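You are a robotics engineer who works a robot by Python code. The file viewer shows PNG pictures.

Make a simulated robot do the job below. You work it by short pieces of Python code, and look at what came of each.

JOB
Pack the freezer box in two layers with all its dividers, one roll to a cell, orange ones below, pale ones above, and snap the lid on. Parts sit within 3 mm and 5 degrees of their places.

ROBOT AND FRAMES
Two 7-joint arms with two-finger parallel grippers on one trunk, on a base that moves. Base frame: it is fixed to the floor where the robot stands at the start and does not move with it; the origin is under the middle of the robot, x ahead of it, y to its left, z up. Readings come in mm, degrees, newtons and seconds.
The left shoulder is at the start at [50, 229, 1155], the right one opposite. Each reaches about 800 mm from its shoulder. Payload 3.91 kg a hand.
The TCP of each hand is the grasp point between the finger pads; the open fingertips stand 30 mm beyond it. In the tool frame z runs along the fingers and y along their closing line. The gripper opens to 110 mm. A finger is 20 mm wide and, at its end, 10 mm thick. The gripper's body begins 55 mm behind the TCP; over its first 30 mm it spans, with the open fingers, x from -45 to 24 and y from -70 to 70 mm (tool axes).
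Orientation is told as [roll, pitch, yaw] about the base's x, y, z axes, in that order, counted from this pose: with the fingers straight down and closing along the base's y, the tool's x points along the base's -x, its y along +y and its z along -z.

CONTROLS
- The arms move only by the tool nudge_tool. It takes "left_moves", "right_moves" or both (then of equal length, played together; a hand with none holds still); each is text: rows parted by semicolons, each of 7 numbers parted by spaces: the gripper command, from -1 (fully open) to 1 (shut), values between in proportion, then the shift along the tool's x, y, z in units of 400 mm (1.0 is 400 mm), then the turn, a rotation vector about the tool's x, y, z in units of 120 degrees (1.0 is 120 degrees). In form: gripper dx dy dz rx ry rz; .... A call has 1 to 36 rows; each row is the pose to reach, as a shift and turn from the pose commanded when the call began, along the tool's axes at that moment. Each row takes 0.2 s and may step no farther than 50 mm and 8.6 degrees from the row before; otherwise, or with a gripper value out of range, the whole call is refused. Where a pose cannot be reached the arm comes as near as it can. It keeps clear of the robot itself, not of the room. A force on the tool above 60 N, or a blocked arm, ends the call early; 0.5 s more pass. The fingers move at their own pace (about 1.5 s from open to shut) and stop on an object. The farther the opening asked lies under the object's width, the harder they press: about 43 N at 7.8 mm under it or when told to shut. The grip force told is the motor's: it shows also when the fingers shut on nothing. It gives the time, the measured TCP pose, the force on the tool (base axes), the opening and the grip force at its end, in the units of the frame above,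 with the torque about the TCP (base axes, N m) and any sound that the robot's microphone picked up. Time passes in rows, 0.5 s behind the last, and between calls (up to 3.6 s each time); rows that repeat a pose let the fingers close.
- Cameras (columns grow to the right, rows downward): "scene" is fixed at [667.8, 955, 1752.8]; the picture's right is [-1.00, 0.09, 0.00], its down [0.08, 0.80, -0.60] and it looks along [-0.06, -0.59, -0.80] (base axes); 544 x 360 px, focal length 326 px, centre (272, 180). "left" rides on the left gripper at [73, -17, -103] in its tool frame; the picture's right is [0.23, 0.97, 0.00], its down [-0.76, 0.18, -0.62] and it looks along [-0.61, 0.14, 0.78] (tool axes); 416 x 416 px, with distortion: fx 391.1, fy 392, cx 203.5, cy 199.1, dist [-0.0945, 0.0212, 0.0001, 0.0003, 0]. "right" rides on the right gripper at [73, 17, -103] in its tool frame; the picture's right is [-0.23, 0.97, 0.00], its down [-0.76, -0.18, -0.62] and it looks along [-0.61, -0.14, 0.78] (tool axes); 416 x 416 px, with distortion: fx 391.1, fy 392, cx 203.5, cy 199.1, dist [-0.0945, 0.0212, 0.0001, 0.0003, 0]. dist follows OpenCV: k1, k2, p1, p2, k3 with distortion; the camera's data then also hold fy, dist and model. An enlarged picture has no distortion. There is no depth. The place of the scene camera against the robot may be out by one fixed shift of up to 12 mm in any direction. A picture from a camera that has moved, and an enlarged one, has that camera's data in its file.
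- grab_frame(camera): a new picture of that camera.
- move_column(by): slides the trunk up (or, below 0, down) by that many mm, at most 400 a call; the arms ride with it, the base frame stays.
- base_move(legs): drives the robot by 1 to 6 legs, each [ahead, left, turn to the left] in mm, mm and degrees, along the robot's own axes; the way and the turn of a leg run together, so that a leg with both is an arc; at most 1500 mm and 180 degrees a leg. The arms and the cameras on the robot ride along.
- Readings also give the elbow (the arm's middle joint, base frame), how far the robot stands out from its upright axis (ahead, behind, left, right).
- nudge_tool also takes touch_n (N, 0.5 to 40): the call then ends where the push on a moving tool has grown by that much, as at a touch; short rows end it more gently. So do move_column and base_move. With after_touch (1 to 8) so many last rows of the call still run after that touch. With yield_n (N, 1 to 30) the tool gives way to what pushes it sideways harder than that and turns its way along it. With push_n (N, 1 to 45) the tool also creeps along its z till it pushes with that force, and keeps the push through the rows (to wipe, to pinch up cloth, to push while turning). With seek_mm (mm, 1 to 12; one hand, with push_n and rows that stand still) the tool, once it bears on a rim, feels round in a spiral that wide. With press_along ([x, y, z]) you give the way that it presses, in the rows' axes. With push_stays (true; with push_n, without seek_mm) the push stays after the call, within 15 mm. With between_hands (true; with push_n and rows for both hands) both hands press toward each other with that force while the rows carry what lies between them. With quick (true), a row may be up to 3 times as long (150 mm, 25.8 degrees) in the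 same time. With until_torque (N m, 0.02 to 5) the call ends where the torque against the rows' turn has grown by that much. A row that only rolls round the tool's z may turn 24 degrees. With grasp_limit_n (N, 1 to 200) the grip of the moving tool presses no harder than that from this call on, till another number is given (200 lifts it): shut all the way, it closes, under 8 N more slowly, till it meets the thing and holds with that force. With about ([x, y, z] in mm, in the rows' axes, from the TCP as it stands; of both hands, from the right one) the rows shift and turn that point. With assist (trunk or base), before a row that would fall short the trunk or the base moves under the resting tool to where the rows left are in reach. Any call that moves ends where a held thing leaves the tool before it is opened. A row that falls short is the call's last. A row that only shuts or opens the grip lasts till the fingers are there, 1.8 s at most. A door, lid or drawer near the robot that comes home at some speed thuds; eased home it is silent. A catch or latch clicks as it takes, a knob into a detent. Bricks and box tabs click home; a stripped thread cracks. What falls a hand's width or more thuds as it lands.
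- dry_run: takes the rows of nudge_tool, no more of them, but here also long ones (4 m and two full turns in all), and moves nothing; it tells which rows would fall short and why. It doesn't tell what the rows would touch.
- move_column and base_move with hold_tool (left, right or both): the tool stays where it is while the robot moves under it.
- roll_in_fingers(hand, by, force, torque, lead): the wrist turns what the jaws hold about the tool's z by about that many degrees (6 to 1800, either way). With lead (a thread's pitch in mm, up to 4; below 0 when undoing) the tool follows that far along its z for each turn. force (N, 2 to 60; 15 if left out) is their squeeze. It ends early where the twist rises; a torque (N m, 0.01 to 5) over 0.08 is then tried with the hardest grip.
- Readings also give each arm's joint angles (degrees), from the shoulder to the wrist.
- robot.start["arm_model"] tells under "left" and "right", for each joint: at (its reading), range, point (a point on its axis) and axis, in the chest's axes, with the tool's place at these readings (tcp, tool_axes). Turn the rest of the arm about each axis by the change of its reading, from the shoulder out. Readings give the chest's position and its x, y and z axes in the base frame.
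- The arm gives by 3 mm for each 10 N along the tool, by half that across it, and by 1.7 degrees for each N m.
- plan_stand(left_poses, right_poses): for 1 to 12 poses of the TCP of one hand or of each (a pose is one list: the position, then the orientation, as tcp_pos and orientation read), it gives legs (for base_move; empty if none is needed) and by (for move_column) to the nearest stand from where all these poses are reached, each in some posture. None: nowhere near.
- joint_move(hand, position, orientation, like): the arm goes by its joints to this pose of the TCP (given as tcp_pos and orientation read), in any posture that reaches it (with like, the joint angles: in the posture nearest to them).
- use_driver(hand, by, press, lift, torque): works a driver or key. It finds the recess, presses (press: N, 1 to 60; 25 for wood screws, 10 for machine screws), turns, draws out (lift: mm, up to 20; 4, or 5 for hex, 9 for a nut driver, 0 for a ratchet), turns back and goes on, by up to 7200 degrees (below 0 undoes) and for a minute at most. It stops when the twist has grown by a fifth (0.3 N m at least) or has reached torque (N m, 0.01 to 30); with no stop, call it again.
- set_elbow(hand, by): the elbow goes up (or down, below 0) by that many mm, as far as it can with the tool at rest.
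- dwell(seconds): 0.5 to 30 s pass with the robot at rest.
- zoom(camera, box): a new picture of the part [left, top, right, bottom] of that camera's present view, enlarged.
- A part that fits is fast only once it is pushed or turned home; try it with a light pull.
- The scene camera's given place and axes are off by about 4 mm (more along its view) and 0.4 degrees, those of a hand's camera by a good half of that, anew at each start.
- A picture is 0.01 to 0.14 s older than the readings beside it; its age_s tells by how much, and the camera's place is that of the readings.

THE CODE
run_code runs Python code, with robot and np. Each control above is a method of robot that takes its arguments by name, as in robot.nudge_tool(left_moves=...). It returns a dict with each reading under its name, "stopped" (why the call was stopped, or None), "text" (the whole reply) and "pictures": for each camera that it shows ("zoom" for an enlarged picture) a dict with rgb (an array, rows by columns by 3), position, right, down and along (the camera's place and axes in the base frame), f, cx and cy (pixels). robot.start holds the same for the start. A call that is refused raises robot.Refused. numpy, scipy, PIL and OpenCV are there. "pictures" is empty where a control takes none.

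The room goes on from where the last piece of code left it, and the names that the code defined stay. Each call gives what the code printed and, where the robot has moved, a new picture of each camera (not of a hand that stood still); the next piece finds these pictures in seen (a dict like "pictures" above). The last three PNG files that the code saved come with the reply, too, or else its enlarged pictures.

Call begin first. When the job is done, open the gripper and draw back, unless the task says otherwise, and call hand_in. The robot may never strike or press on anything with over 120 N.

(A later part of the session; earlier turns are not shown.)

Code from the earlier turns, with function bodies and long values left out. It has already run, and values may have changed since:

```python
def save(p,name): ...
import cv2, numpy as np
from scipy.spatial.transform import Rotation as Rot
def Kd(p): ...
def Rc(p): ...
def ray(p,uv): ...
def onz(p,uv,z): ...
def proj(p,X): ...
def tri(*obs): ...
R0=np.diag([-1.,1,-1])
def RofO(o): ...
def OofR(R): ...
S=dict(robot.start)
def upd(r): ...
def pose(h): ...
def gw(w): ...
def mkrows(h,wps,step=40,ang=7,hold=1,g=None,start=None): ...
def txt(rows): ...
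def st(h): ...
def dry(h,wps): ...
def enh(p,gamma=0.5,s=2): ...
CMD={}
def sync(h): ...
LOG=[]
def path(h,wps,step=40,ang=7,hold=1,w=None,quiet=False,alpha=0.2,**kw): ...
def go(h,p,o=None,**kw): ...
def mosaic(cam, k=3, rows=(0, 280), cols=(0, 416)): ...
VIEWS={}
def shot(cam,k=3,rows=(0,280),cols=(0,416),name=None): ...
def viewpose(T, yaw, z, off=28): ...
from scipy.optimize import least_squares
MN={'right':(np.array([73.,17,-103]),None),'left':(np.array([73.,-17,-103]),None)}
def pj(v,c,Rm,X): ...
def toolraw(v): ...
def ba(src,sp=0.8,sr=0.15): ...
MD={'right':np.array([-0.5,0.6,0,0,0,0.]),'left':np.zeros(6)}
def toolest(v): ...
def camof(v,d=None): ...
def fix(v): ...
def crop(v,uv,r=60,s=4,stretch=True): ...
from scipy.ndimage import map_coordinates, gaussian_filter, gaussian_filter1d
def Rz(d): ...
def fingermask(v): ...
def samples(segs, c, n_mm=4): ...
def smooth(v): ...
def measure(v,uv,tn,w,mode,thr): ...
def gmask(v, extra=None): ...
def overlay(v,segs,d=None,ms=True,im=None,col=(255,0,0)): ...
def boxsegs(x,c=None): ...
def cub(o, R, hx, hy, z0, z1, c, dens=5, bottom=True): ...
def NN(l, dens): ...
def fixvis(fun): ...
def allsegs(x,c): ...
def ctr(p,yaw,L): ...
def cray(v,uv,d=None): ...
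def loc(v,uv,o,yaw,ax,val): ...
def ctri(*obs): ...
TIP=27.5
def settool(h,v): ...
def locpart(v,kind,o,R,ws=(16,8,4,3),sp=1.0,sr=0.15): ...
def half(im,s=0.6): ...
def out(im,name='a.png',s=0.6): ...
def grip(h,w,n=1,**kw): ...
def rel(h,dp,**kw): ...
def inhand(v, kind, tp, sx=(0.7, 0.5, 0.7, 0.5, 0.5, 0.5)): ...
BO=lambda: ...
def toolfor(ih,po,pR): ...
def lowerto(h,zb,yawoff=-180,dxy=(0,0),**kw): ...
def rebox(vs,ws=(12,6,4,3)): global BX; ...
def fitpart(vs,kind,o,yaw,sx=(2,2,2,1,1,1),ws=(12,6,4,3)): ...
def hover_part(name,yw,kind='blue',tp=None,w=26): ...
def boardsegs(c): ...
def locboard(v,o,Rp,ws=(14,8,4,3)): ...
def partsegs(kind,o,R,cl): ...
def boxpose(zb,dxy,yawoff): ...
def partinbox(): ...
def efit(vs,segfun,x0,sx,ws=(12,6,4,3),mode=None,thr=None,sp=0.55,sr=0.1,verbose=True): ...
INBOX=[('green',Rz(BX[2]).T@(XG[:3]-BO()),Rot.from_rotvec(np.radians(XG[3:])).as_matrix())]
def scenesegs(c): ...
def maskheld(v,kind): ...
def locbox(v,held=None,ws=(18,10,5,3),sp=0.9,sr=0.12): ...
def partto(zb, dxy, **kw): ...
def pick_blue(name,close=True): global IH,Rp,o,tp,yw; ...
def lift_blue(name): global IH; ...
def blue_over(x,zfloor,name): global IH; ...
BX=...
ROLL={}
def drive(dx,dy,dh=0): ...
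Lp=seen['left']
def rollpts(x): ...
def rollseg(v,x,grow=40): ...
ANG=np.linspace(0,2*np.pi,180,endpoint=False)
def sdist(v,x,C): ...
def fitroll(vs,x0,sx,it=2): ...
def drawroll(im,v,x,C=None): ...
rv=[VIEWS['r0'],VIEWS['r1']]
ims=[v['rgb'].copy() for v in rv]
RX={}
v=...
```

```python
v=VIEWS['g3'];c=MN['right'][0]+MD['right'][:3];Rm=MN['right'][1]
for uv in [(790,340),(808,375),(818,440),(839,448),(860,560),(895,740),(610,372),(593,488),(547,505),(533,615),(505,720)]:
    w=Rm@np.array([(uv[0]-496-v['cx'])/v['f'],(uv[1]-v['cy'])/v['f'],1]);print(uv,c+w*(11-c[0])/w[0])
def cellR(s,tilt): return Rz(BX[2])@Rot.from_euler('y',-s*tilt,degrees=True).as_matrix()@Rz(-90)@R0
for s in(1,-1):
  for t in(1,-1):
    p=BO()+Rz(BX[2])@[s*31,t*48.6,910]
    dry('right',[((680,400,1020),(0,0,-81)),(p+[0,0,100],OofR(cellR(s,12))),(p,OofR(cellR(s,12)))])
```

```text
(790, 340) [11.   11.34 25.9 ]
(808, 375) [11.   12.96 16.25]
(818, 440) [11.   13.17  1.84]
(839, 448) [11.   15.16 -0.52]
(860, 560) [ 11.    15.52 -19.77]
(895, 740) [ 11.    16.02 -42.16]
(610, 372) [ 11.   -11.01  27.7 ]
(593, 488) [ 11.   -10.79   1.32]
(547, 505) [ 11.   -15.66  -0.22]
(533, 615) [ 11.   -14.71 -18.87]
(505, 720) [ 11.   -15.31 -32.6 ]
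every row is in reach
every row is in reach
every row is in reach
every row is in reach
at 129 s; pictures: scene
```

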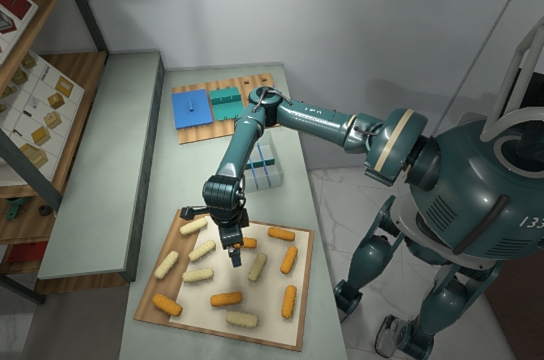

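```python
RD=[84.5,30.5,29.3,11.2,2.0];RZ=858.5;E=5.0
def handyaw(y): return (y+171)%180-171
def roll_down(k):
    x=RX[k];yw=handyaw(x[3]);Rp=Rz(yw)
    g=np.array([x[0],x[1],RZ-E+TIP])+Rp@[1.5,0,0]
    go('right',g+[0,0,90],(0,0,yw),w=50,hold=0,ang=8,quiet=True)
    go('right',g+[0,0,42],(0,0,yw),step=15,hold=2,quiet=True)
    v=shot('right',k=2,name=k+'_h');CMD['right']=toolest(v)
    x,Cs=fitroll([v],[x[0],x[1],RZ,x[3]]+RD,[3,3,.5,3,.3,.3,.3,.1,.01],it=1) if False else (x,None)
    go('right',g,None,step=8,hold=2,touch_n=4,alpha=0)
    v=shot('right',name=k+'_g');x,Cs=fitroll([v],[x[0],x[1],RZ,x[3]]+RD,[3,3,1,3,.3,.3,.3,.1,.01],it=1)
    p,R=toolest(v);print('  roll in tool',R.T@(x[:3]-p),'dyaw',(x[3]-OofR(R)[2]+90)%180-90)
    im=v['rgb'].copy();drawroll(im,v,x,Cs[0][1]);out(im,s=0.5)
roll_down('o2')
```

```text
[137.0] right pos [716.9 516.9 879.7] ori [  0.   -0.3 -11.1] F [0.1 0.2 0. ] T [ 0.    0.01 -0.02] w 49.6 gf 0.1 stop: None
   err [-1.3  -0.73 -1.3 ] [-0.04 -0.07 -0.04] elbow [604.6, 273.0, 1204.4] chestz 1198.0
  roll [715.55 517.16 858.73 168.7   84.55  30.39  29.35  11.2    2.  ] med px [1.8] [378]
  roll in tool [ 1.61 -0.99 21.6 ] dyaw -0.19204470374347693
at 137 s; pictures: scene, right, a.png
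```

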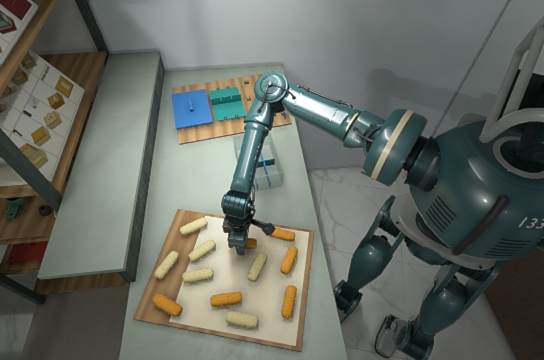

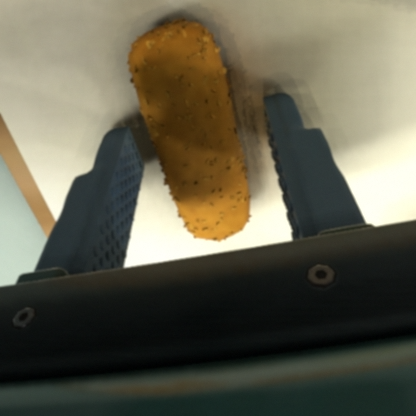

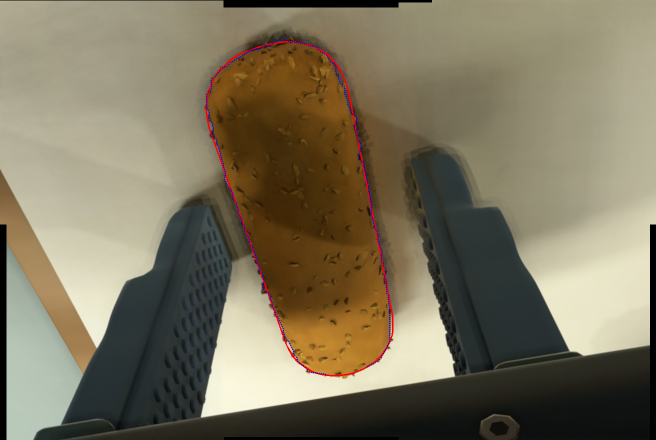

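```python
def roll_inhand(v,r0):
    p,R=v.get('tool') or toolest(v);X=p+R@r0
    x,Cs=fitroll([v],[*X,OofR(R)[2]]+RD,[2,2,1.5,1,.3,.3,.3,.1,.01],it=1)
    r=R.T@(x[:3]-p);print('  roll in tool',r,'dyaw',(x[3]-OofR(R)[2]+90)%180-90)
    im=v['rgb'].copy();drawroll(im,v,x,Cs[0][1]);return r,im
def roll_up(k):
    global RH
    grip('right',0,n=1,grasp_limit_n=6);grip('right',0,n=4)
    rel('right',(0,0,20),step=8,hold=0,quiet=True);rel('right',(0,0,70),step=25,hold=2)
    v=shot('right',name=k+'_l');RH,im=roll_inhand(v,np.array([1.5,0,22.]));out(im,s=0.5)
roll_up('o2')
```

```text
[139.4] right pos [716.9 516.9 879.5] ori [  0.   -0.3 -11.1] F [ 0.7 -0.6 -0.5] T [ 0.01 -0.02 -0.01] w 29.6 gf 8.2 stop: None
[140.3] right pos [716.9 516.9 879.5] ori [  0.   -0.3 -11.1] F [0.1 0.8 0.1] T [ 0.02 -0.04 -0.01] w 29.6 gf 8.0 stop: None
[142.3] right pos [716.  516.7 969.9] ori [  0.1  -0.3 -11. ] F [-0.7 -0.5 -0.7] T [ 0.05  0.01 -0.01] w 29.6 gf 7.8 stop: None
   err [-1.96 -1.11 -1.42] [ 0.06 -0.08  0.07] elbow [589.8, 253.8, 1227.7] chestz 1195.3
  roll [715.13 516.94 948.62 -11.2   84.74  29.95  29.35  11.15   2.  ] med px [2.0] [223]
  roll in tool [ 1.23 -0.56 21.69] dyaw -0.15134303714953035
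at 142 s; pictures: scene, right, a.png
```

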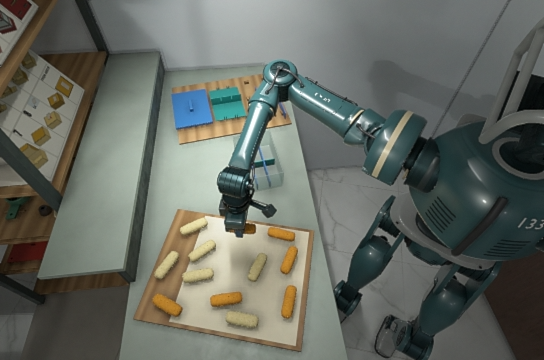

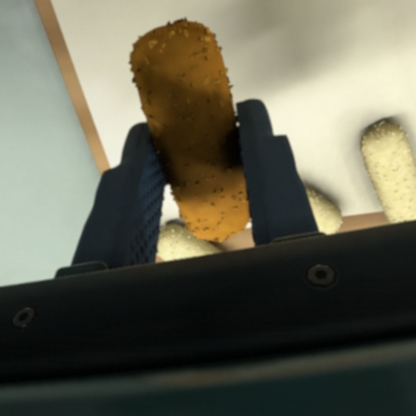

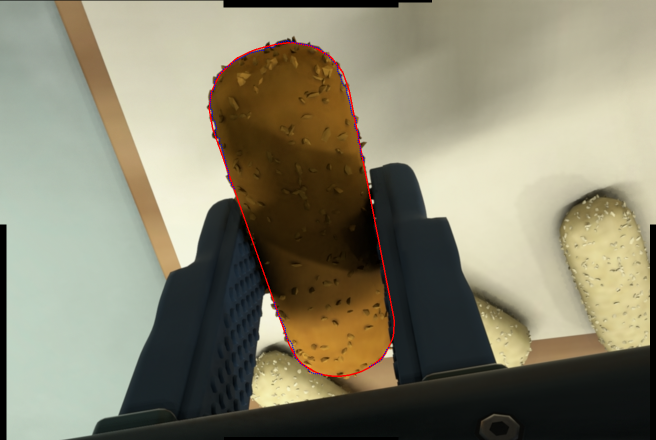

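```python
def maskroll(v):
    gmask(v);p,R=v.get('tool') or toolest(v);c,Rm=camof(v)
    P=rollpts([*RH,0]+RD)@R.T+p
    mk=np.zeros(v['mask'].shape,np.uint8);cv2.fillConvexPoly(mk,cv2.convexHull(pj(v,c,Rm,P).astype(np.int32)),1)
    v['mask']|=cv2.dilate(mk,np.ones((25,25),np.uint8))>0
def rollinbox():
    p,R=CMD['right'];B=Rz(BX[2]);r=B.T@(p+R@RH-BO());ax=B.T@R[:,0]
    print('  ROLL in box',r,'axis',ax);return r
def rollto(X,R=None,**kw):
    R=CMD['right'][1] if R is None else R
    return go('right',BO()+Rz(BX[2])@np.array(X,float)-R@RH,R,**kw)
def roll_over(k,x,y,zc,tilt):
    s=np.sign(x);R=cellR(s,tilt)
    p0=CMD['right'][0];pt=BO()+Rz(BX[2])@[x,y,985]-R@RH
    go('right',[p0[0],p0[1],1005],None,hold=0,quiet=True)
    go('right',pt,R,hold=0,ang=8,quiet=True)
    rollto((x,y,950),R,step=12,hold=2,quiet=True)
    v=shot('right',name=k+'_b1');maskroll(v);im=locbox(v);rollinbox()
    if zc<900:
        rollto((x,y,930),step=6,hold=0,alpha=0,quiet=True)
        rollto((x,y,zc+12),step=5,hold=2,alpha=0,touch_n=3)
    else: rollto((x,y,zc+10),step=5,hold=2,alpha=0,touch_n=3)
    v=shot('right',name=k+'_b2');maskroll(v);im=locbox(v);rollinbox();out(im,s=0.6)
roll_over('o2',35.0,-48.4,887.5,13)
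save(robot.zoom(camera='scene',box=[215,125,305,195])['pictures']['zoom'],'b.png')
```

```text
view n 171 inl 152 med 0.28 d [ 0.29 -0.07 -1.06 -0.04 -0.   -0.03]
  tool in box frame [ 30.56 -50.44 970.31] ori [ 12.94  -0.14 -81.24]
  ROLL in box [ 34.87 -49.26 949.04] axis [-0.  1. -0.]
[149.6] right pos [690.3 183.2 922.1] ori [ 13.   -0.1 -81.2] F [-0.6  0.6 -0.2] T [-0.02 -0.02  0.04] w 29.6 gf 7.6 stop: None
   err [-0.73  2.92  1.34] [ 0.05 -0.05  0.04] elbow [395.9, 170.1, 1264.3] chestz 1194.2
  view n 173 inl 131 med 0.39 d [ 1.35 -1.16 -1.24 -0.12 -0.01 -0.03]
  tool in box frame [ 31.89 -47.83 920.9 ] ori [ 12.87  -0.21 -81.19]
  ROLL in box [ 36.17 -46.67 899.63] axis [-0.  1. -0.]
at 150 s; pictures: scene, right, a.png, b.png
```

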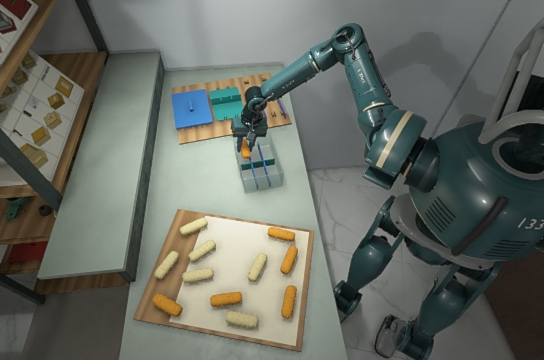

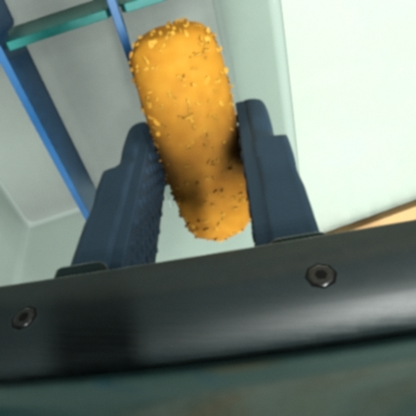

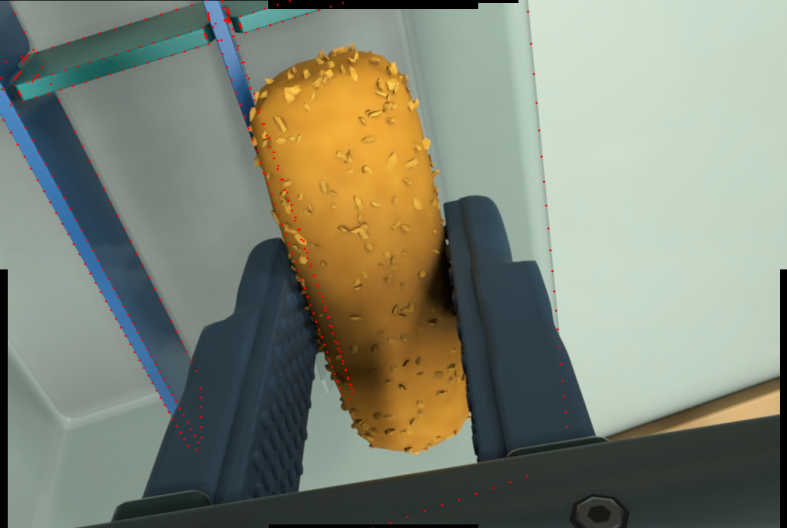

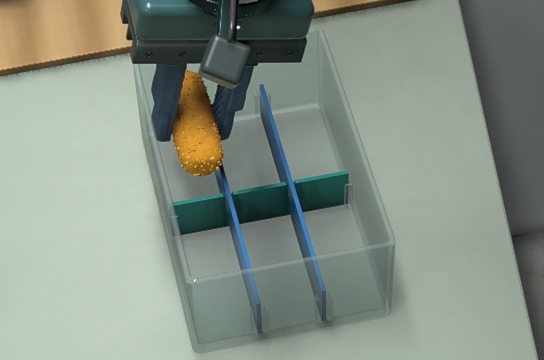

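```python
def roll_release(k,x,y,zc,wopen=34):
    rollto((x,y,zc),step=2.5,hold=2,alpha=0,touch_n=3)
    grip('right',wopen,n=4)
    save(robot.zoom(camera='scene',box=[215,125,305,195])['pictures']['zoom'],'b.png')
    rel('right',(0,0,12),step=3,hold=1,alpha=0)
    rel('right',(0,0,50),step=15,hold=2,alpha=0)
    save(robot.zoom(camera='scene',box=[215,125,305,195])['pictures']['zoom'],'c.png')
roll_release('o2',35.3,-48.0,887.5)
```

```text
[151.4] right pos [690.1 179.2 911. ] ori [ 13.   -0.1 -81.2] F [-0.6  0.   0.2] T [0.01 0.01 0.01] w 29.6 gf 8.8 stop: stopped in row 6 (right hand): the force on the tool changed by as much as was asked; the commanded pose now lies on the row's line, as far along as the tool got
   err [-1.19 -1.55  2.23] [ 0.12 -0.11 -0.01] elbow [399.6, 167.3, 1261.8] chestz 1194.2
[152.3] right pos [690.6 179.1 911.4] ori [ 12.9  -0.1 -81.2] F [-2.7 -0.4 -0.1] T [-0.02  0.02 -0.02] w 33.3 gf 0.1 stop: None
[153.5] right pos [689.7 178.2 922.2] ori [ 12.5  -0.1 -81.2] F [-2.1 -1.5 -2.2] T [-0.02  0.14  0.  ] w 33.2 gf 0.0 stop: None
   err [-0.4 -1.  -0.8] [-0.08  0.49 -0.  ] elbow [394.1, 168.3, 1264.1] chestz 1194.2
[154.7] right pos [690.2 178.7 972.2] ori [ 13.    0.  -81.1] F [-0.2  0.2 -0.2] T [ 0.02  0.01 -0.01] w 33.6 gf 0.1 stop: None
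   err [ 0.1 -0.5 -0.8] [0.1  0.02 0.1 ] elbow [376.2, 173.5, 1291.6] chestz 1194.2
at 155 s; pictures: scene, right, b.png, c.png
```

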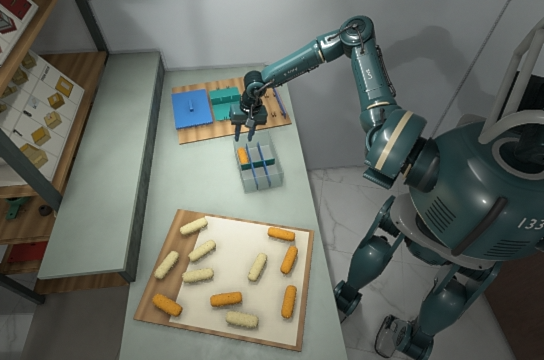

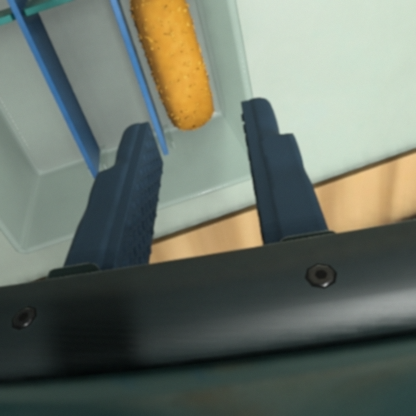

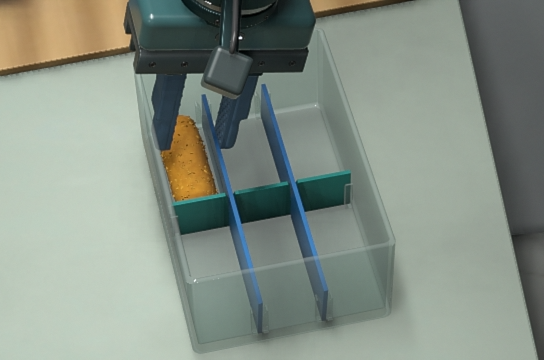

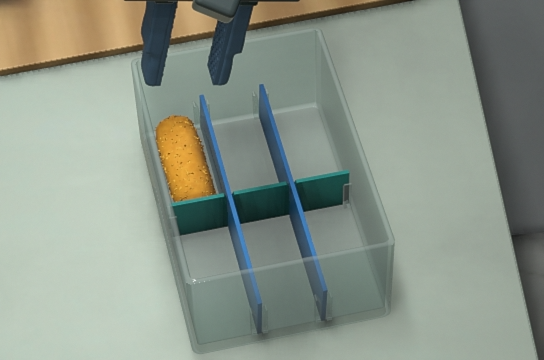

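```python
def roll_down(k):
    if k not in RX:
        c,y=ROLL[k];RX[k]=np.array([c[0]+2,c[1]+1,RZ,y-3]+RD)
    x=RX[k];yw=handyaw(x[3]);Rp=Rz(yw)
    p0=CMD['right'][0]
    vp=np.array([x[0],x[1],975])+Rp@[-35,0,0]
    if p0[2]<990: go('right',[p0[0],p0[1],1000],None,hold=0,quiet=True)
    go('right',vp+[0,0,25],(0,0,yw),w=70,hold=0,ang=8,quiet=True)
    go('right',vp,(0,0,yw),step=12,hold=2,quiet=True)
    v=shot('right',k=2,name=k+'_h');CMD['right']=toolest(v)
    x,Cs=fitroll([v],[x[0],x[1],RZ,x[3]]+RD,[5,5,.3,5,.3,.3,.3,.1,.01],it=2);RX[k]=x
    im1=v['rgb'].copy();drawroll(im1,v,x,Cs[0][1])
    assert len(Cs[0][1])>80 and np.median(abs(sdist(v,x,Cs[0][1])+.5))<2.5
    yw=yw+((x[3]-yw+90)%180-90);Rp=Rz(yw)
    g=np.array([x[0],x[1],RZ-E+TIP+0.7])+Rp@[1.5,0,0]
    go('right',g+[0,0,45],(0,0,yw),w=48,step=15,hold=1,quiet=True)
    go('right',g,None,step=8,hold=2,touch_n=4,alpha=0)
    v=shot('right',name=k+'_g');x,Cs=fitroll([v],[x[0],x[1],RZ,x[3]]+RD,[3,3,1,3,.3,.3,.3,.1,.01],it=1)
    p,R=toolest(v);r=R.T@(x[:3]-p);print('  roll in tool',r,'dyaw',(x[3]-OofR(R)[2]+90)%180-90)
    im=v['rgb'].copy();drawroll(im,v,x,Cs[0][1]);out(im,s=0.4)
    return r
def roll_up(k,r0):
    global RH
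    grip('right',0,n=1,grasp_limit_n=6);grip('right',0,n=3)
    rel('right',(0,0,20),step=8,hold=0,quiet=True);rel('right',(0,0,70),step=25,hold=2)
    v=shot('right',name=k+'_l');RH,im=roll_inhand(v,np.array([r0[0],-.5,r0[2]]));out(im,s=0.4)
def roll_pick(k):
    r=roll_down(k)
    assert not S['stopped'] and abs(r[1])<4 and 19<r[2]<24.5 and abs(r[0]-1.5)<4,r
    roll_up(k,r)
def roll_release(k,x,y,zc,wopen=33.5):
    rollto((x,y,zc),step=2.5,hold=2,alpha=0,touch_n=3)
    grip('right',wopen,n=4)
    up=-CMD['right'][1][:,2]
    rel('right',up*14,step=3.5,hold=1,alpha=0)
    rel('right',(0,0,55),step=15,hold=2,alpha=0)
    save(robot.zoom(camera='scene',box=[215,125,305,195])['pictures']['zoom'],'c.png')
roll_pick('o1')
roll_over('o1',34.3,48.8,888,13)
```

```text
OFF [  96.9  -262.34   -0.3 ] [  6.66  -8.36 -47.57]
time: 156.5
left_tcp_pos: [39.9, 1112.9, 1253.0]
left_orientation: [-0.1, 0.1, 49.8]
left_force: [0.2, -0.4, 0.5]
left_wrist_torque: [-0.01, 0.0, 0.03]
left_width: 110.2
left_grip_force: 0.0
left_joint angles: [5.8, 118.4, 17.2, 98.5, 122.9, -106.3, 16.3]
left_elbow: [-188.6, 941.9, 1347.6]
right_tcp_pos: [663.7, 250.6, 999.7]
right_orientation: [10.3, -1.3, -68.2]
right_force: [-0.6, 0.3, -0.3]
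right_wrist_torque: [0.0, -0.03, -0.02]
right_width: 69.4
right_grip_force: 0.1
right_joint angles: [23.6, 146.8, -91.0, 118.1, -34.3, 26.2, -123.6]
right_elbow: [447.8, 271.3, 1422.3]
right hand out of reach, approached as far as the arm can: row 2 (row 2: joint 2 at its end (1 is at the shoulder); short by 5.0 mm and 1.0 degrees)
right joints allow a turn about the tool's z of: [360.0, -60.0]
trunk travel left (down, up): [-414.0, 89.0]
robot x, y, heading: [160.2, 582.1, 49.9]
stands out: [377.0, 295.0, 567.0, 638.0]
chest position: [158.7, 579.1, 1193.8]
chest axes: [[0.6449, 0.7643, 0.0001], [-0.7643, 0.6449, 0.0002], [0.0, -0.0002, 1.0]]
OFF [  94.3  -248.74   22.5 ] [  6.57  -7.56 -45.32]
time: 157.4
left_tcp_pos: [39.9, 1112.9, 1252.9]
left_orientation: [-0.1, 0.1, 49.8]
left_force: [0.3, -0.2, 0.3]
left_wrist_torque: [0.02, -0.01, -0.03]
left_width: 110.2
left_grip_force: 0.1
left_joint angles: [5.8, 118.4, 17.1, 98.5, 122.9, -106.3, 16.3]
left_elbow: [-188.6, 941.9, 1347.6]
right_tcp_pos: [661.1, 264.2, 997.5]
right_orientation: [9.7, -1.0, -65.9]
right_force: [0.1, -0.7, 0.3]
right_wrist_torque: [0.01, -0.01, 0.0]
right_width: 69.4
right_grip_force: 0.1
right_joint angles: [32.9, 146.6, -90.0, 119.8, -51.4, 31.9, -110.3]
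right_elbow: [424.5, 245.8, 1400.4]
right hand out of reach, approached as far as the arm can: row 2 (row 2: joint 2 at its end (1 is at the shoulder); short by 9.0 mm and 2.0 degrees)
right joints allow a turn about the tool's z of: [310.0, -80.0]
trunk travel left (down, up): [-414.0, 89.0]
robot x, y, heading: [160.2, 582.0, 50.0]
stands out: [377.0, 295.0, 567.0, 629.0]
chest position: [158.8, 579.2, 1194.2]
chest axes: [[0.6448, 0.7644, -0.0001], [-0.7644, 0.6448, 0.0002], [0.0002, -0.0001, 1.0]]
  roll [599.61 500.75 858.5  159.62  84.5   30.5   29.3   11.2    2.  ] med px [] []
Traceback (most recent call last):
  File "code50", line 39, in <module>
    roll_pick('o1')
    ~~~~~~~~~^^^^^^
  File "code50", line 29, in roll_pick
    r=roll_down(k)
  File "code50", line 13, in roll_down
    im1=v['rgb'].copy();drawroll(im1,v,x,Cs[0][1])
                                         ~~^^^
IndexError: list index out of range
at 157 s; pictures: scene, right, 562_zoom.png, 563_zoom.png, 564_zoom.png
```

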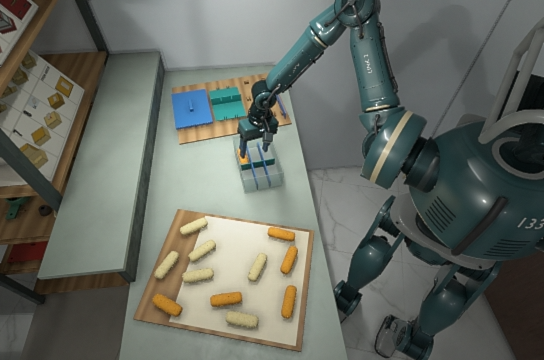

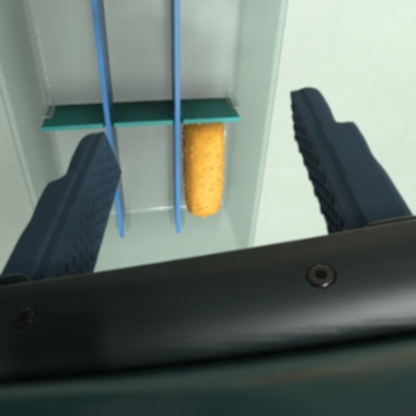

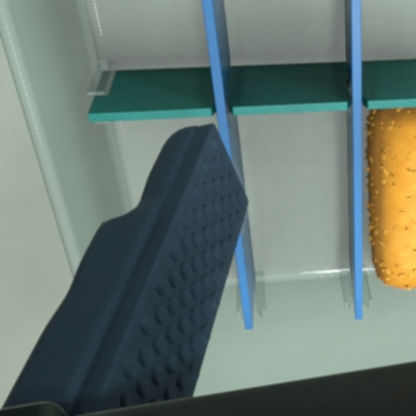

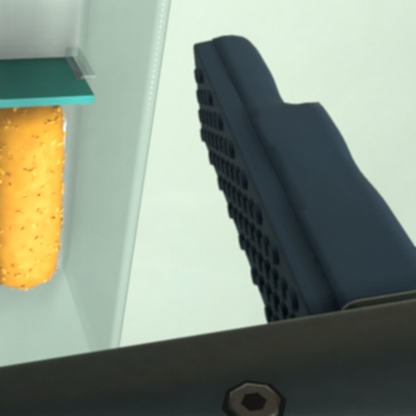

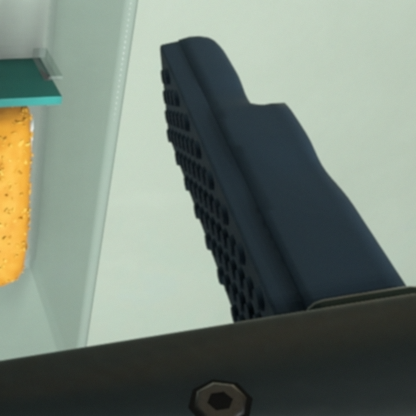

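```python
_path=path
def path(h,wps,**kw):
    import io,contextlib
    buf=io.StringIO()
    with contextlib.redirect_stdout(buf): r=_path(h,wps,**kw)
    t=buf.getvalue()
    if 'OFF' in t:
        print([l for l in t.split('\n') if l.startswith('OFF') or 'reach' in l or 'right_joint' in l or 'right_tcp' in l or 'right_elbow' in l])
        if 'out of reach' in t or np.linalg.norm(LOG[-1][2])>10: raise RuntimeError('fell short')
    else: print(t,end='')
    return r
def elbow(z):
    r=upd(robot.set_elbow(hand='right',by=float(z-S['right_elbow'][2])));print('elbow',S['right_elbow'],S['right_joint angles'],S['right_tcp_pos']);sync('right')
elbow(1170)
drive(0,-110)
print(S['right_joint angles'],S['right_elbow'])
```

```text
elbow [386.5, 204.2, 1358.2] [49.0, 146.7, -90.7, 119.7, -68.0, 43.9, -99.0] [660.8, 263.7, 997.7]
base [158.0, 470.6, 50.0] stop None
[159.9] right pos [662.3 155.  996.8] ori [  9.6  -1.2 -65.7] F [ 0.4 -0.1  0.8] T [ 0.04  0.   -0.01] w 69.4 gf 0.1 stop: None
[48.6, 146.6, -90.6, 119.8, -68.2, 43.6, -98.7] [390.8, 95.6, 1359.0]
at 160 s; pictures: scene, right, left
```

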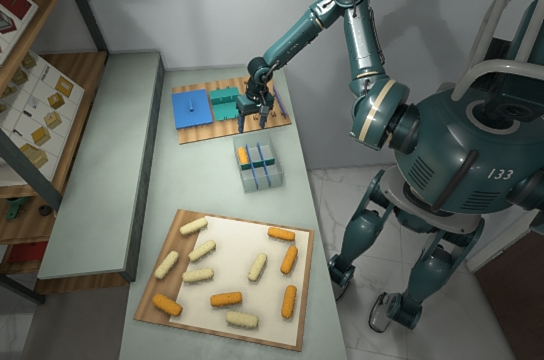

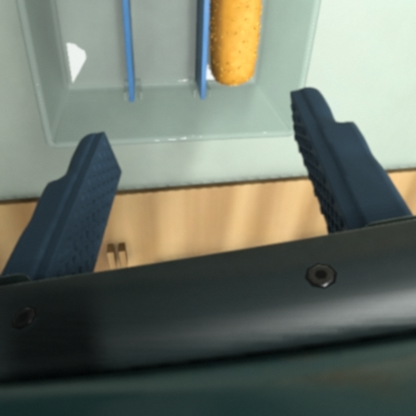

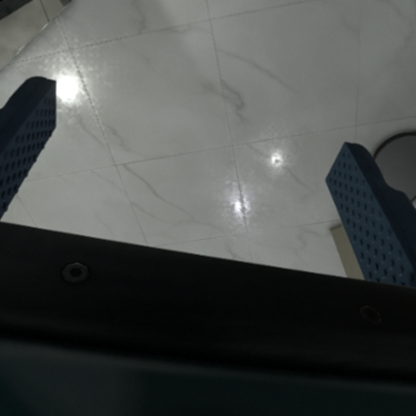

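```python
go('right',(770,200,1000),(0,0,-70),hold=0)
go('right',(790,380,1000),(0,0,-50),hold=0)
elbow(1170)
```

```text
[160.9] right pos [ 769.5  200.7 1001.5] ori [ -0.4   0.3 -70.1] F [-0.2 -0.6 -0.3] T [-0.03 -0.02 -0.01] w 69.4 gf 0.1 stop: None
   err [-0.5  0.7  1.5] [ 0.15  0.48 -0.1 ] elbow [513.4, 121.1, 1327.9] chestz 1193.5
[162.4] right pos [788.8 379.5 998.6] ori [  0.1  -0.1 -50.1] F [0.4 0.8 0.7] T [ 0.02 -0.01  0.01] w 69.4 gf 0.0 stop: None
   err [-1.2 -0.5 -1.4] [-0.01 -0.14 -0.1 ] elbow [596.5, 156.5, 1250.0] chestz 1193.6
elbow [596.3, 152.5, 1170.6] [116.7, 96.9, -113.8, 100.0, -92.6, 93.1, -76.2] [789.3, 379.7, 998.2]
at 166 s; pictures: scene, right
```

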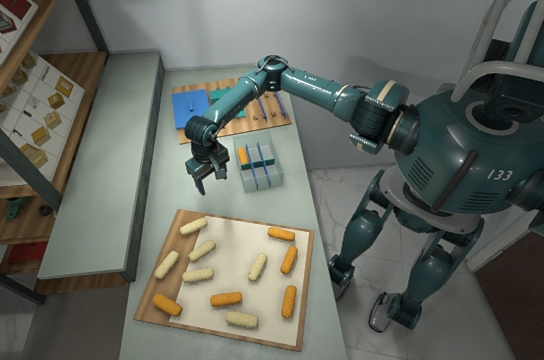

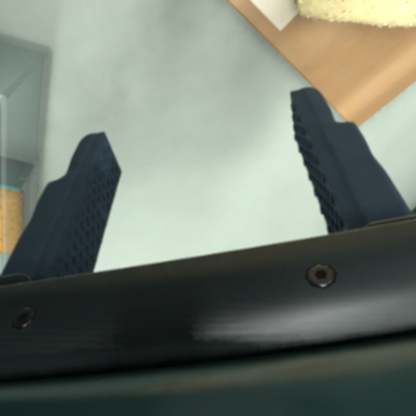

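```python
roll_pick('o1')
print(S['right_joint angles'])
roll_over('o1',34.3,48.8,888,13)
print(S['right_joint angles'])
```

```text
roll [598.91 500.32 858.5  159.31  84.56  30.28  29.34  11.2    2.  ] med px [0.8] [158]
[173.7] right pos [600.5 499.8 881.1] ori [  0.4  -0.1 -20.9] F [-0.5  0.5  0.2] T [-0.01  0.02  0.01] w 47.8 gf 0.1 stop: None
   err [ 0.19  0.01 -0.6 ] [ 0.24 -0.2  -0.19] elbow [645.5, 223.9, 1184.2] chestz 1188.1
  roll [599.34 500.63 859.18 159.67  84.61  30.34  29.36  11.21   2.  ] med px [1.8] [380]
  roll in tool [ 1.57 -0.28 22.03] dyaw 0.5898446873718513
[175.3] right pos [600.5 499.8 881.5] ori [  0.4  -0.1 -20.9] F [-0.1  0.9 -0.6] T [ 0.    0.   -0.01] w 29.4 gf 4.5 stop: None
[176.0] right pos [600.5 499.7 881.5] ori [  0.4  -0.1 -20.9] F [-0.4 -0.1 -0.5] T [0.01 0.01 0.01] w 29.4 gf 4.6 stop: None
[178.3] right pos [599.2 499.8 972. ] ori [  0.4   0.  -20.9] F [ 0.5 -0.4  0.4] T [ 0.    0.02 -0.01] w 29.4 gf 4.9 stop: None
   err [-1.07 -0.09  0.44] [ 0.21 -0.08 -0.15] elbow [632.5, 200.8, 1193.6] chestz 1188.1
  roll [598.17 500.44 949.58 -20.68  84.66  30.01  29.32  11.17   2.  ] med px [1.9] [235]
  roll in tool [ 1.18 -0.55 22.77] dyaw 0.24749045298278816
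[104.4, 84.2, -111.1, 134.9, -94.0, 83.9, -58.4]
  view n 116 inl 86 med 0.53 d [ 0.53 -0.39 -4.33 -0.08 -0.12 -0.23]
  tool in box frame [ 31.22  47.07 969.41] ori [ 13.18  -0.21 -81.35]
  ROLL in box [ 35.88  48.17 947.11] axis [ 0.  1. -0.]
[185.0] right pos [673.8 277.1 924.3] ori [ 13.1  -0.2 -81.1] F [-0.2  0.3 -0.5] T [-0.02  0.01 -0.01] w 29.4 gf 5.0 stop: None
   err [-1.45  0.82  2.  ] [-0.    0.08  0.25] elbow [413.1, 64.0, 1108.8] chestz 1187.9
  view n 81 inl 43 med 0.96 d [ 0.28  0.32 -2.84 -0.04 -0.04 -0.08]
  tool in box frame [ 29.11  49.56 921.73] ori [ 13.11  -0.19 -81.22]
  ROLL in box [ 33.74  50.68 899.42] axis [-0.  1. -0.]
[108.8, 136.4, -114.3, 131.2, -115.7, 80.7, -50.6]
at 185 s; pictures: scene, right, a.png
```

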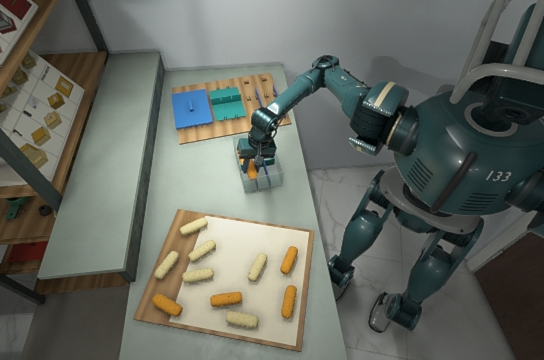

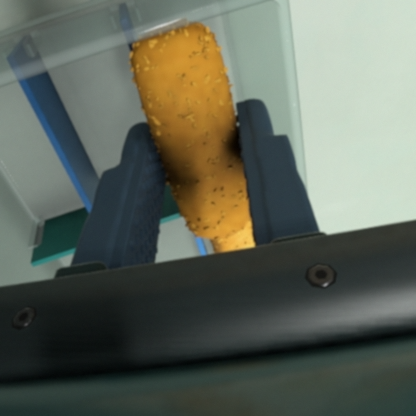

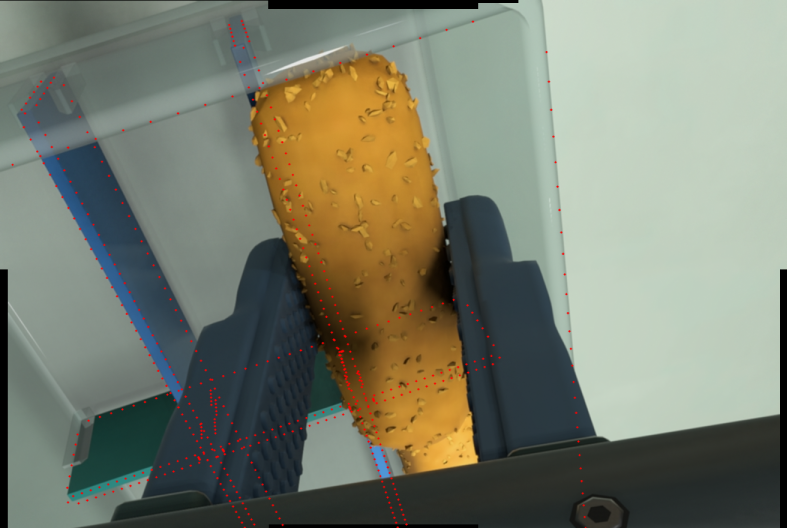

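```python
roll_release('o1',34.3,48.8,887.5)
def survey(name,yaw=-171,refit=True,z=1040,T=None):
    global BX
    p0=CMD['right'][0]
    go('right',viewpose(BO()+[-3,-2,865] if T is None else T,yaw,z),(0,0,yaw),w=110,hold=3,ang=8,quiet=True)
    v=shot('right',name=name);BX=rebox([v]);settool('right',v)
    if refit:
      for i,(k,oo,RR) in enumerate(INBOX):
        yy=BX[2]+(90 if k=='blue' else 0)
        xg,fun=fitpart([v],k,BO()+Rz(BX[2])@oo,yy,sx=(1.5,1.5,.7,.5,.3,.5),ws=(6,4,3));oo=Rz(BX[2]).T@(xg[:3]-BO());print(k,oo,xg[3:])
        INBOX[i]=(k,oo,Rz(yy-BX[2])@Rot.from_rotvec(np.radians(xg[3:])).as_matrix())
    out(v['rgb'],s=0.6);print(S['right_joint angles'],S['right_elbow'])
survey('s1')
```

```text
[186.6] right pos [675.6 274.5 913.1] ori [ 13.1  -0.2 -81.1] F [ 0.4  0.2 -0.8] T [ 0.01 -0.02  0.05] w 29.4 gf 4.5 stop: None
   err [ 0.31 -1.77  3.3 ] [-0.01  0.01  0.12] elbow [415.5, 56.7, 1123.6] chestz 1188.8
[187.6] right pos [675.3 274.5 913.2] ori [ 13.1  -0.2 -81.1] F [-1.7  0.3 -1.4] T [-0.03  0.03  0.  ] w 33.9 gf 0.0 stop: None
[188.9] right pos [672.3 274.5 928.1] ori [ 13.1  -0.2 -81.1] F [0.3 0.2 0. ] T [ 0.    0.01 -0.04] w 33.6 gf 0.0 stop: None
   err [ 0.16 -1.32  4.66] [-0.01  0.01  0.12] elbow [411.4, 60.3, 1125.5] chestz 1188.9
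[190.2] right pos [670.6 274.5 981.7] ori [ 13.1  -0.2 -81.1] F [-0.5 -0.5 -0.4] T [0.02 0.01 0.  ] w 33.6 gf 0.0 stop: None
   err [-1.54 -1.32  3.26] [-0.01  0.01  0.12] elbow [416.0, 57.9, 1134.3] chestz 1188.5
  view n 118 inl 116 med 0.11 d [-0.02  0.01 -0.22  0.04  0.01 -0.  ]
box [653.93 224.46   9.09 915.1   65.26  97.66   1.93] moved [ 0.75 -0.17  0.37  0.07]
  view n 155 inl 126 med 0.17 d [-0.  0.  0.  0. -0. -0.]
green [  0.93   0.45 843.05] [-0.13  0.08  0.07]
  view n 211 inl 177 med 0.08 d [ 0.  0. -0. -0.  0.  0.]
blue [ 21.84   0.72 844.21] [-1.02 -0.05 -0.02]
  view n 216 inl 214 med 0.13 d [-0.  0. -0. -0.  0. -0.]
blue [-20.73   0.76 844.11] [-2.14  0.02  0.03]
[92.7, 123.5, -83.9, 110.2, -88.1, 98.3, 27.8] [475.1, 68.3, 1186.3]
at 193 s; pictures: scene, right, c.png, a.png
```

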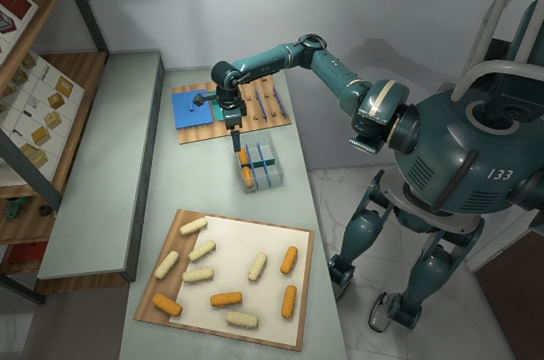

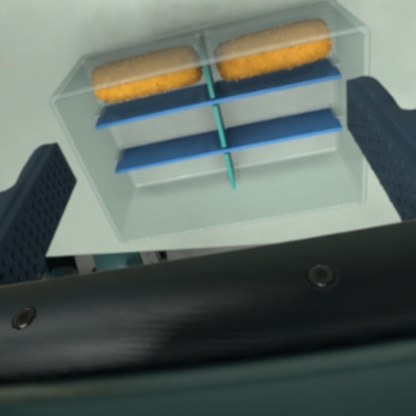

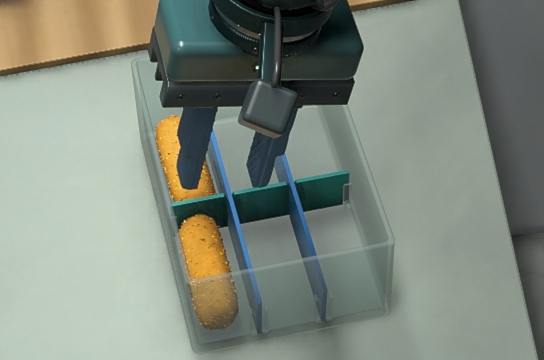

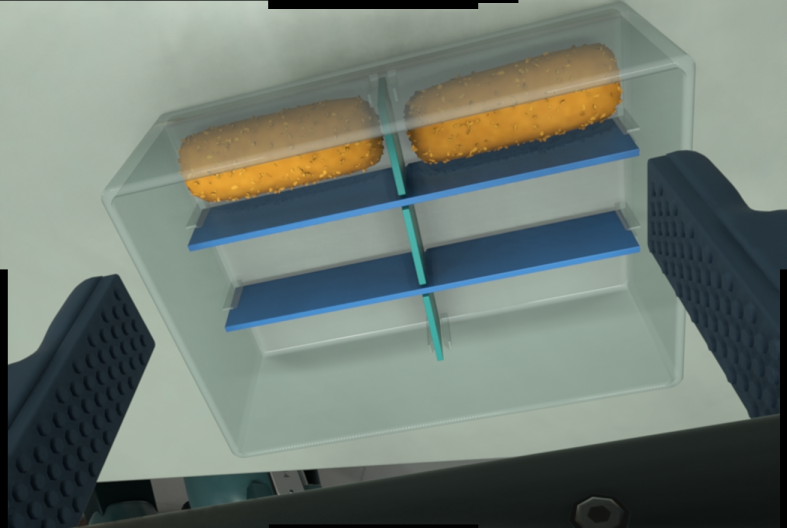

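```python
def locbox(v,held=None,ws=(18,10,5,3),sp=0.65,sr=0.12,sb=(0.5,0.5,0.2)):
    global BX
    if held: maskheld(v,held)
    c=camof(v)[0];sg0=scenesegs(c);o=BO()
    def fun(x,c=None):
        R=Rz(x[2]);t=o+[x[0],x[1],0]
        return [(t+R@(A-o),t+R@(B-o),r,n) for A,B,r,n in sg0]
    x=efit([v],fun,[0,0,0],sb,ws=ws,sp=sp,sr=sr)
    BX=BX.copy();BX[:3]+=x
    T=settool(v['cam'],v);print('  box adj',x,'tool in box frame',Rz(BX[2]).T@(T[0]-BO()),'ori',OofR(T[1]))
    return overlay(v,fun(x))
go('right',(740,400,1020),(0,0,-140),w=70,hold=0,quiet=True)
roll_pick('o3')
print(S['right_joint angles'])
roll_over('o3',-34.3,-48.2,888,13)
print(S['right_joint angles'])
```

```text
roll [585.43 583.69 858.54  62.23  84.55  30.57  29.34  11.2    2.  ] med px [0.9] [156]
[202.0] right pos [582.8 580.7 881.9] ori [  -0.2    0.  -117.9] F [-0.7  0.   0.1] T [0. 0. 0.] w 47.9 gf 0.1 stop: None
   err [-1.94 -1.66  0.2 ] [ 0.08  0.16 -0.1 ] elbow [668.6, 304.8, 1152.2] chestz 1191.3
  roll [585.33 584.18 859.85  62.41  84.7   30.44  29.39  11.17   2.  ] med px [2.0] [405]
  roll in tool [ 3.68  0.79 22.48] dyaw 0.26235460813342115
[203.8] right pos [582.8 580.7 882. ] ori [  -0.2    0.  -117.9] F [-0.8 -0.4 -0.1] T [ 0.02 -0.02  0.  ] w 29.8 gf 3.8 stop: None
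[204.5] right pos [582.8 580.7 882. ] ori [  -0.2    0.  -117.9] F [0.4 0.1 0.5] T [ 0.01 -0.01  0.01] w 29.8 gf 3.7 stop: None
[206.7] right pos [582.6 581.3 972.3] ori [  -0.2    0.  -117.9] F [-0.4 -0.2 -0.4] T [-0.03 -0.02 -0.02] w 29.8 gf 4.1 stop: None
   err [-1.87 -0.87  0.94] [ 0.07  0.13 -0.08] elbow [668.8, 294.4, 1182.5] chestz 1191.3
  roll [ 583.6   585.74  949.88 -117.82   84.62   30.2    29.33   11.18    2.  ] med px [1.9] [258]
  roll in tool [ 3.7  -0.49 22.65] dyaw 0.034148022941835166
[85.8, 65.9, -91.1, 126.5, -94.2, 87.0, 48.6]
  view n 121 inl 106 med 0.4 d [ 0.51 -0.12  0.08 -0.01  0.05 -0.02]
  box adj [-0.3   0.07  0.  ] tool in box frame [-28.3  -50.61 970.52] ori [-12.92  -0.07 -80.79]
  ROLL in box [-33.85 -46.95 948.54] axis [-0.  1. -0.]
[213.9] right pos [630.8 167.1 922.1] ori [-12.8  -0.1 -80.8] F [-0.6  0.2 -0.5] T [ 0.01  0.03 -0.01] w 29.8 gf 3.6 stop: None
   err [-2.64 -1.68  0.12] [-0.01 -0.12 -0.01] elbow [414.9, 50.9, 1203.9] chestz 1195.4
  view n 93 inl 61 med 0.45 d [ 0.74  0.12 -0.36 -0.03  0.08 -0.02]
  box adj [-0.44 -0.07 -0.02] tool in box frame [-29.45 -52.72 922.22] ori [-12.88  -0.11 -80.83]
  ROLL in box [-34.98 -49.08 900.24] axis [-0.  1. -0.]
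[86.8, 134.8, -106.3, 113.4, -91.1, 84.1, -70.9]
at 214 s; pictures: scene, right, a.png
```

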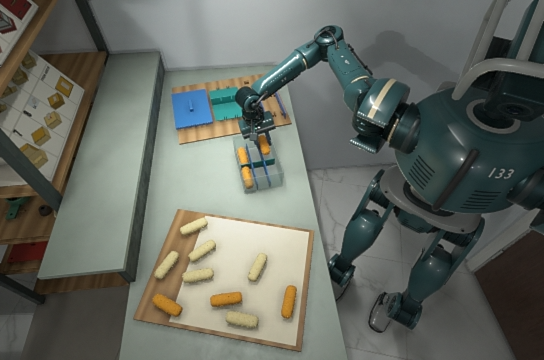

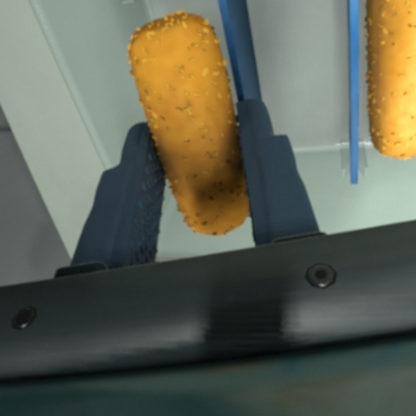

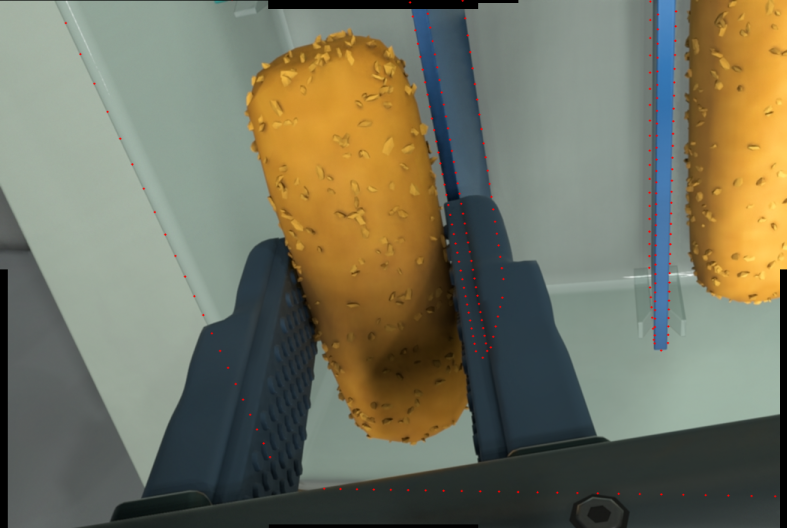

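```python
roll_release('o3',-33.6,-48.0,888)
roll_pick('o4')
roll_over('o4',-33.8,48.8,888,13)
print(S['right_joint angles'])
```

```text
[215.5] right pos [632.2 169.3 909. ] ori [-12.8  -0.1 -80.8] F [ 0.5 -0.2  0.2] T [-0.03  0.01 -0.05] w 29.8 gf 3.9 stop: None
   err [-1.42  0.26 -0.98] [ 0.03 -0.08  0.03] elbow [420.2, 54.4, 1198.5] chestz 1193.1
[216.5] right pos [632.2 169.4 909. ] ori [-12.8  -0.1 -80.8] F [-0.1 -0.3 -0.1] T [-0.01  0.   -0.01] w 34.0 gf 0.1 stop: None
[217.6] right pos [636.2 168.7 923.5] ori [-12.7  -0.1 -80.7] F [-0.7  0.   0.1] T [-0.01  0.    0.02] w 34.0 gf 0.1 stop: None
   err [-0.5  -0.87 -0.13] [ 0.04 -0.18  0.13] elbow [416.8, 53.6, 1199.1] chestz 1193.1
[218.9] right pos [635.  167.8 979.1] ori [-12.7  -0.1 -80.8] F [-0.1  0.2 -0.2] T [ 0.01  0.01 -0.01] w 34.0 gf 0.1 stop: None
   err [-1.7  -1.77  0.47] [ 0.04 -0.18  0.03] elbow [407.7, 52.9, 1212.7] chestz 1199.6
  roll [600.13 698.5  858.57  71.51  84.6   30.65  29.36  11.19   2.  ] med px [0.8] [157]
[228.4] right pos [599.8 696.4 881.6] ori [   0.     0.  -108.5] F [ 1.4  0.1 -1.4] T [-0.02 -0.04  0.01] w 47.6 gf 0.0 stop: None
   err [ 0.14 -0.68 -0.1 ] [ 0.03  0.01 -0.01] elbow [665.6, 413.6, 1141.1] chestz 1194.9
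  roll [600.44 698.86 858.82  71.6   84.56  30.45  29.34  11.19   2.  ] med px [1.7] [376]
  roll in tool [ 0.85  0.33 22.13] dyaw 0.07674495059751507
[230.0] right pos [599.8 696.3 881.7] ori [   0.     0.  -108.5] F [-0.7 -1.3  0.5] T [-0.02 -0.01  0.  ] w 30.1 gf 4.1 stop: None
[230.7] right pos [599.8 696.3 881.7] ori [   0.     0.  -108.5] F [ 0.4 -0.8 -0.2] T [ 0.01 -0.01  0.  ] w 30.1 gf 4.5 stop: None
[233.0] right pos [600.9 699.3 972.1] ori [   0.     0.  -108.5] F [ 0.7  1.1 -0.6] T [-0.02 -0.01  0.01] w 30.1 gf 3.6 stop: None
   err [1.31 1.8  0.62] [ 0.03  0.03 -0.01] elbow [671.9, 406.8, 1177.9] chestz 1194.9
  roll [ 600.48  700.52  950.19 -108.6    84.61   30.23   29.32   11.17    2.  ] med px [2.1] [230]
  roll in tool [ 0.85 -0.57 22.43] dyaw -0.10422978376888636
  view n 160 inl 127 med 0.37 d [-1.09  0.23 -0.07 -0.04  0.15  0.02]
  box adj [ 0.65 -0.14 -0.11] tool in box frame [-27.71  48.68 970.33] ori [-13.21  -0.43 -81.13]
  ROLL in box [-33.39  49.37 948.62] axis [ 0.    1.   -0.01]
[240.1] right pos [618.2 266.2 922.3] ori [-13.   -0.5 -81.2] F [-0.2 -0.5 -0.6] T [-0.02  0.01  0.  ] w 30.1 gf 3.8 stop: None
   err [-0.37 -1.27  0.59] [-0.04 -0.22 -0.07] elbow [466.1, 62.8, 1198.9] chestz 1188.2
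  view n 64 inl 40 med 0.35 d [ 0.43  0.34 -1.88 -0.04 -0.01  0.01]
  box adj [-0.25 -0.2   0.04] tool in box frame [-27.6   49.15 920.5 ] ori [-12.96  -0.5  -81.16]
  ROLL in box [-33.19  49.82 898.77] axis [ 0.    1.   -0.01]
[84.3, 125.1, -104.2, 125.4, -90.1, 82.7, -49.4]
at 240 s; pictures: scene, right, c.png, a.png
```

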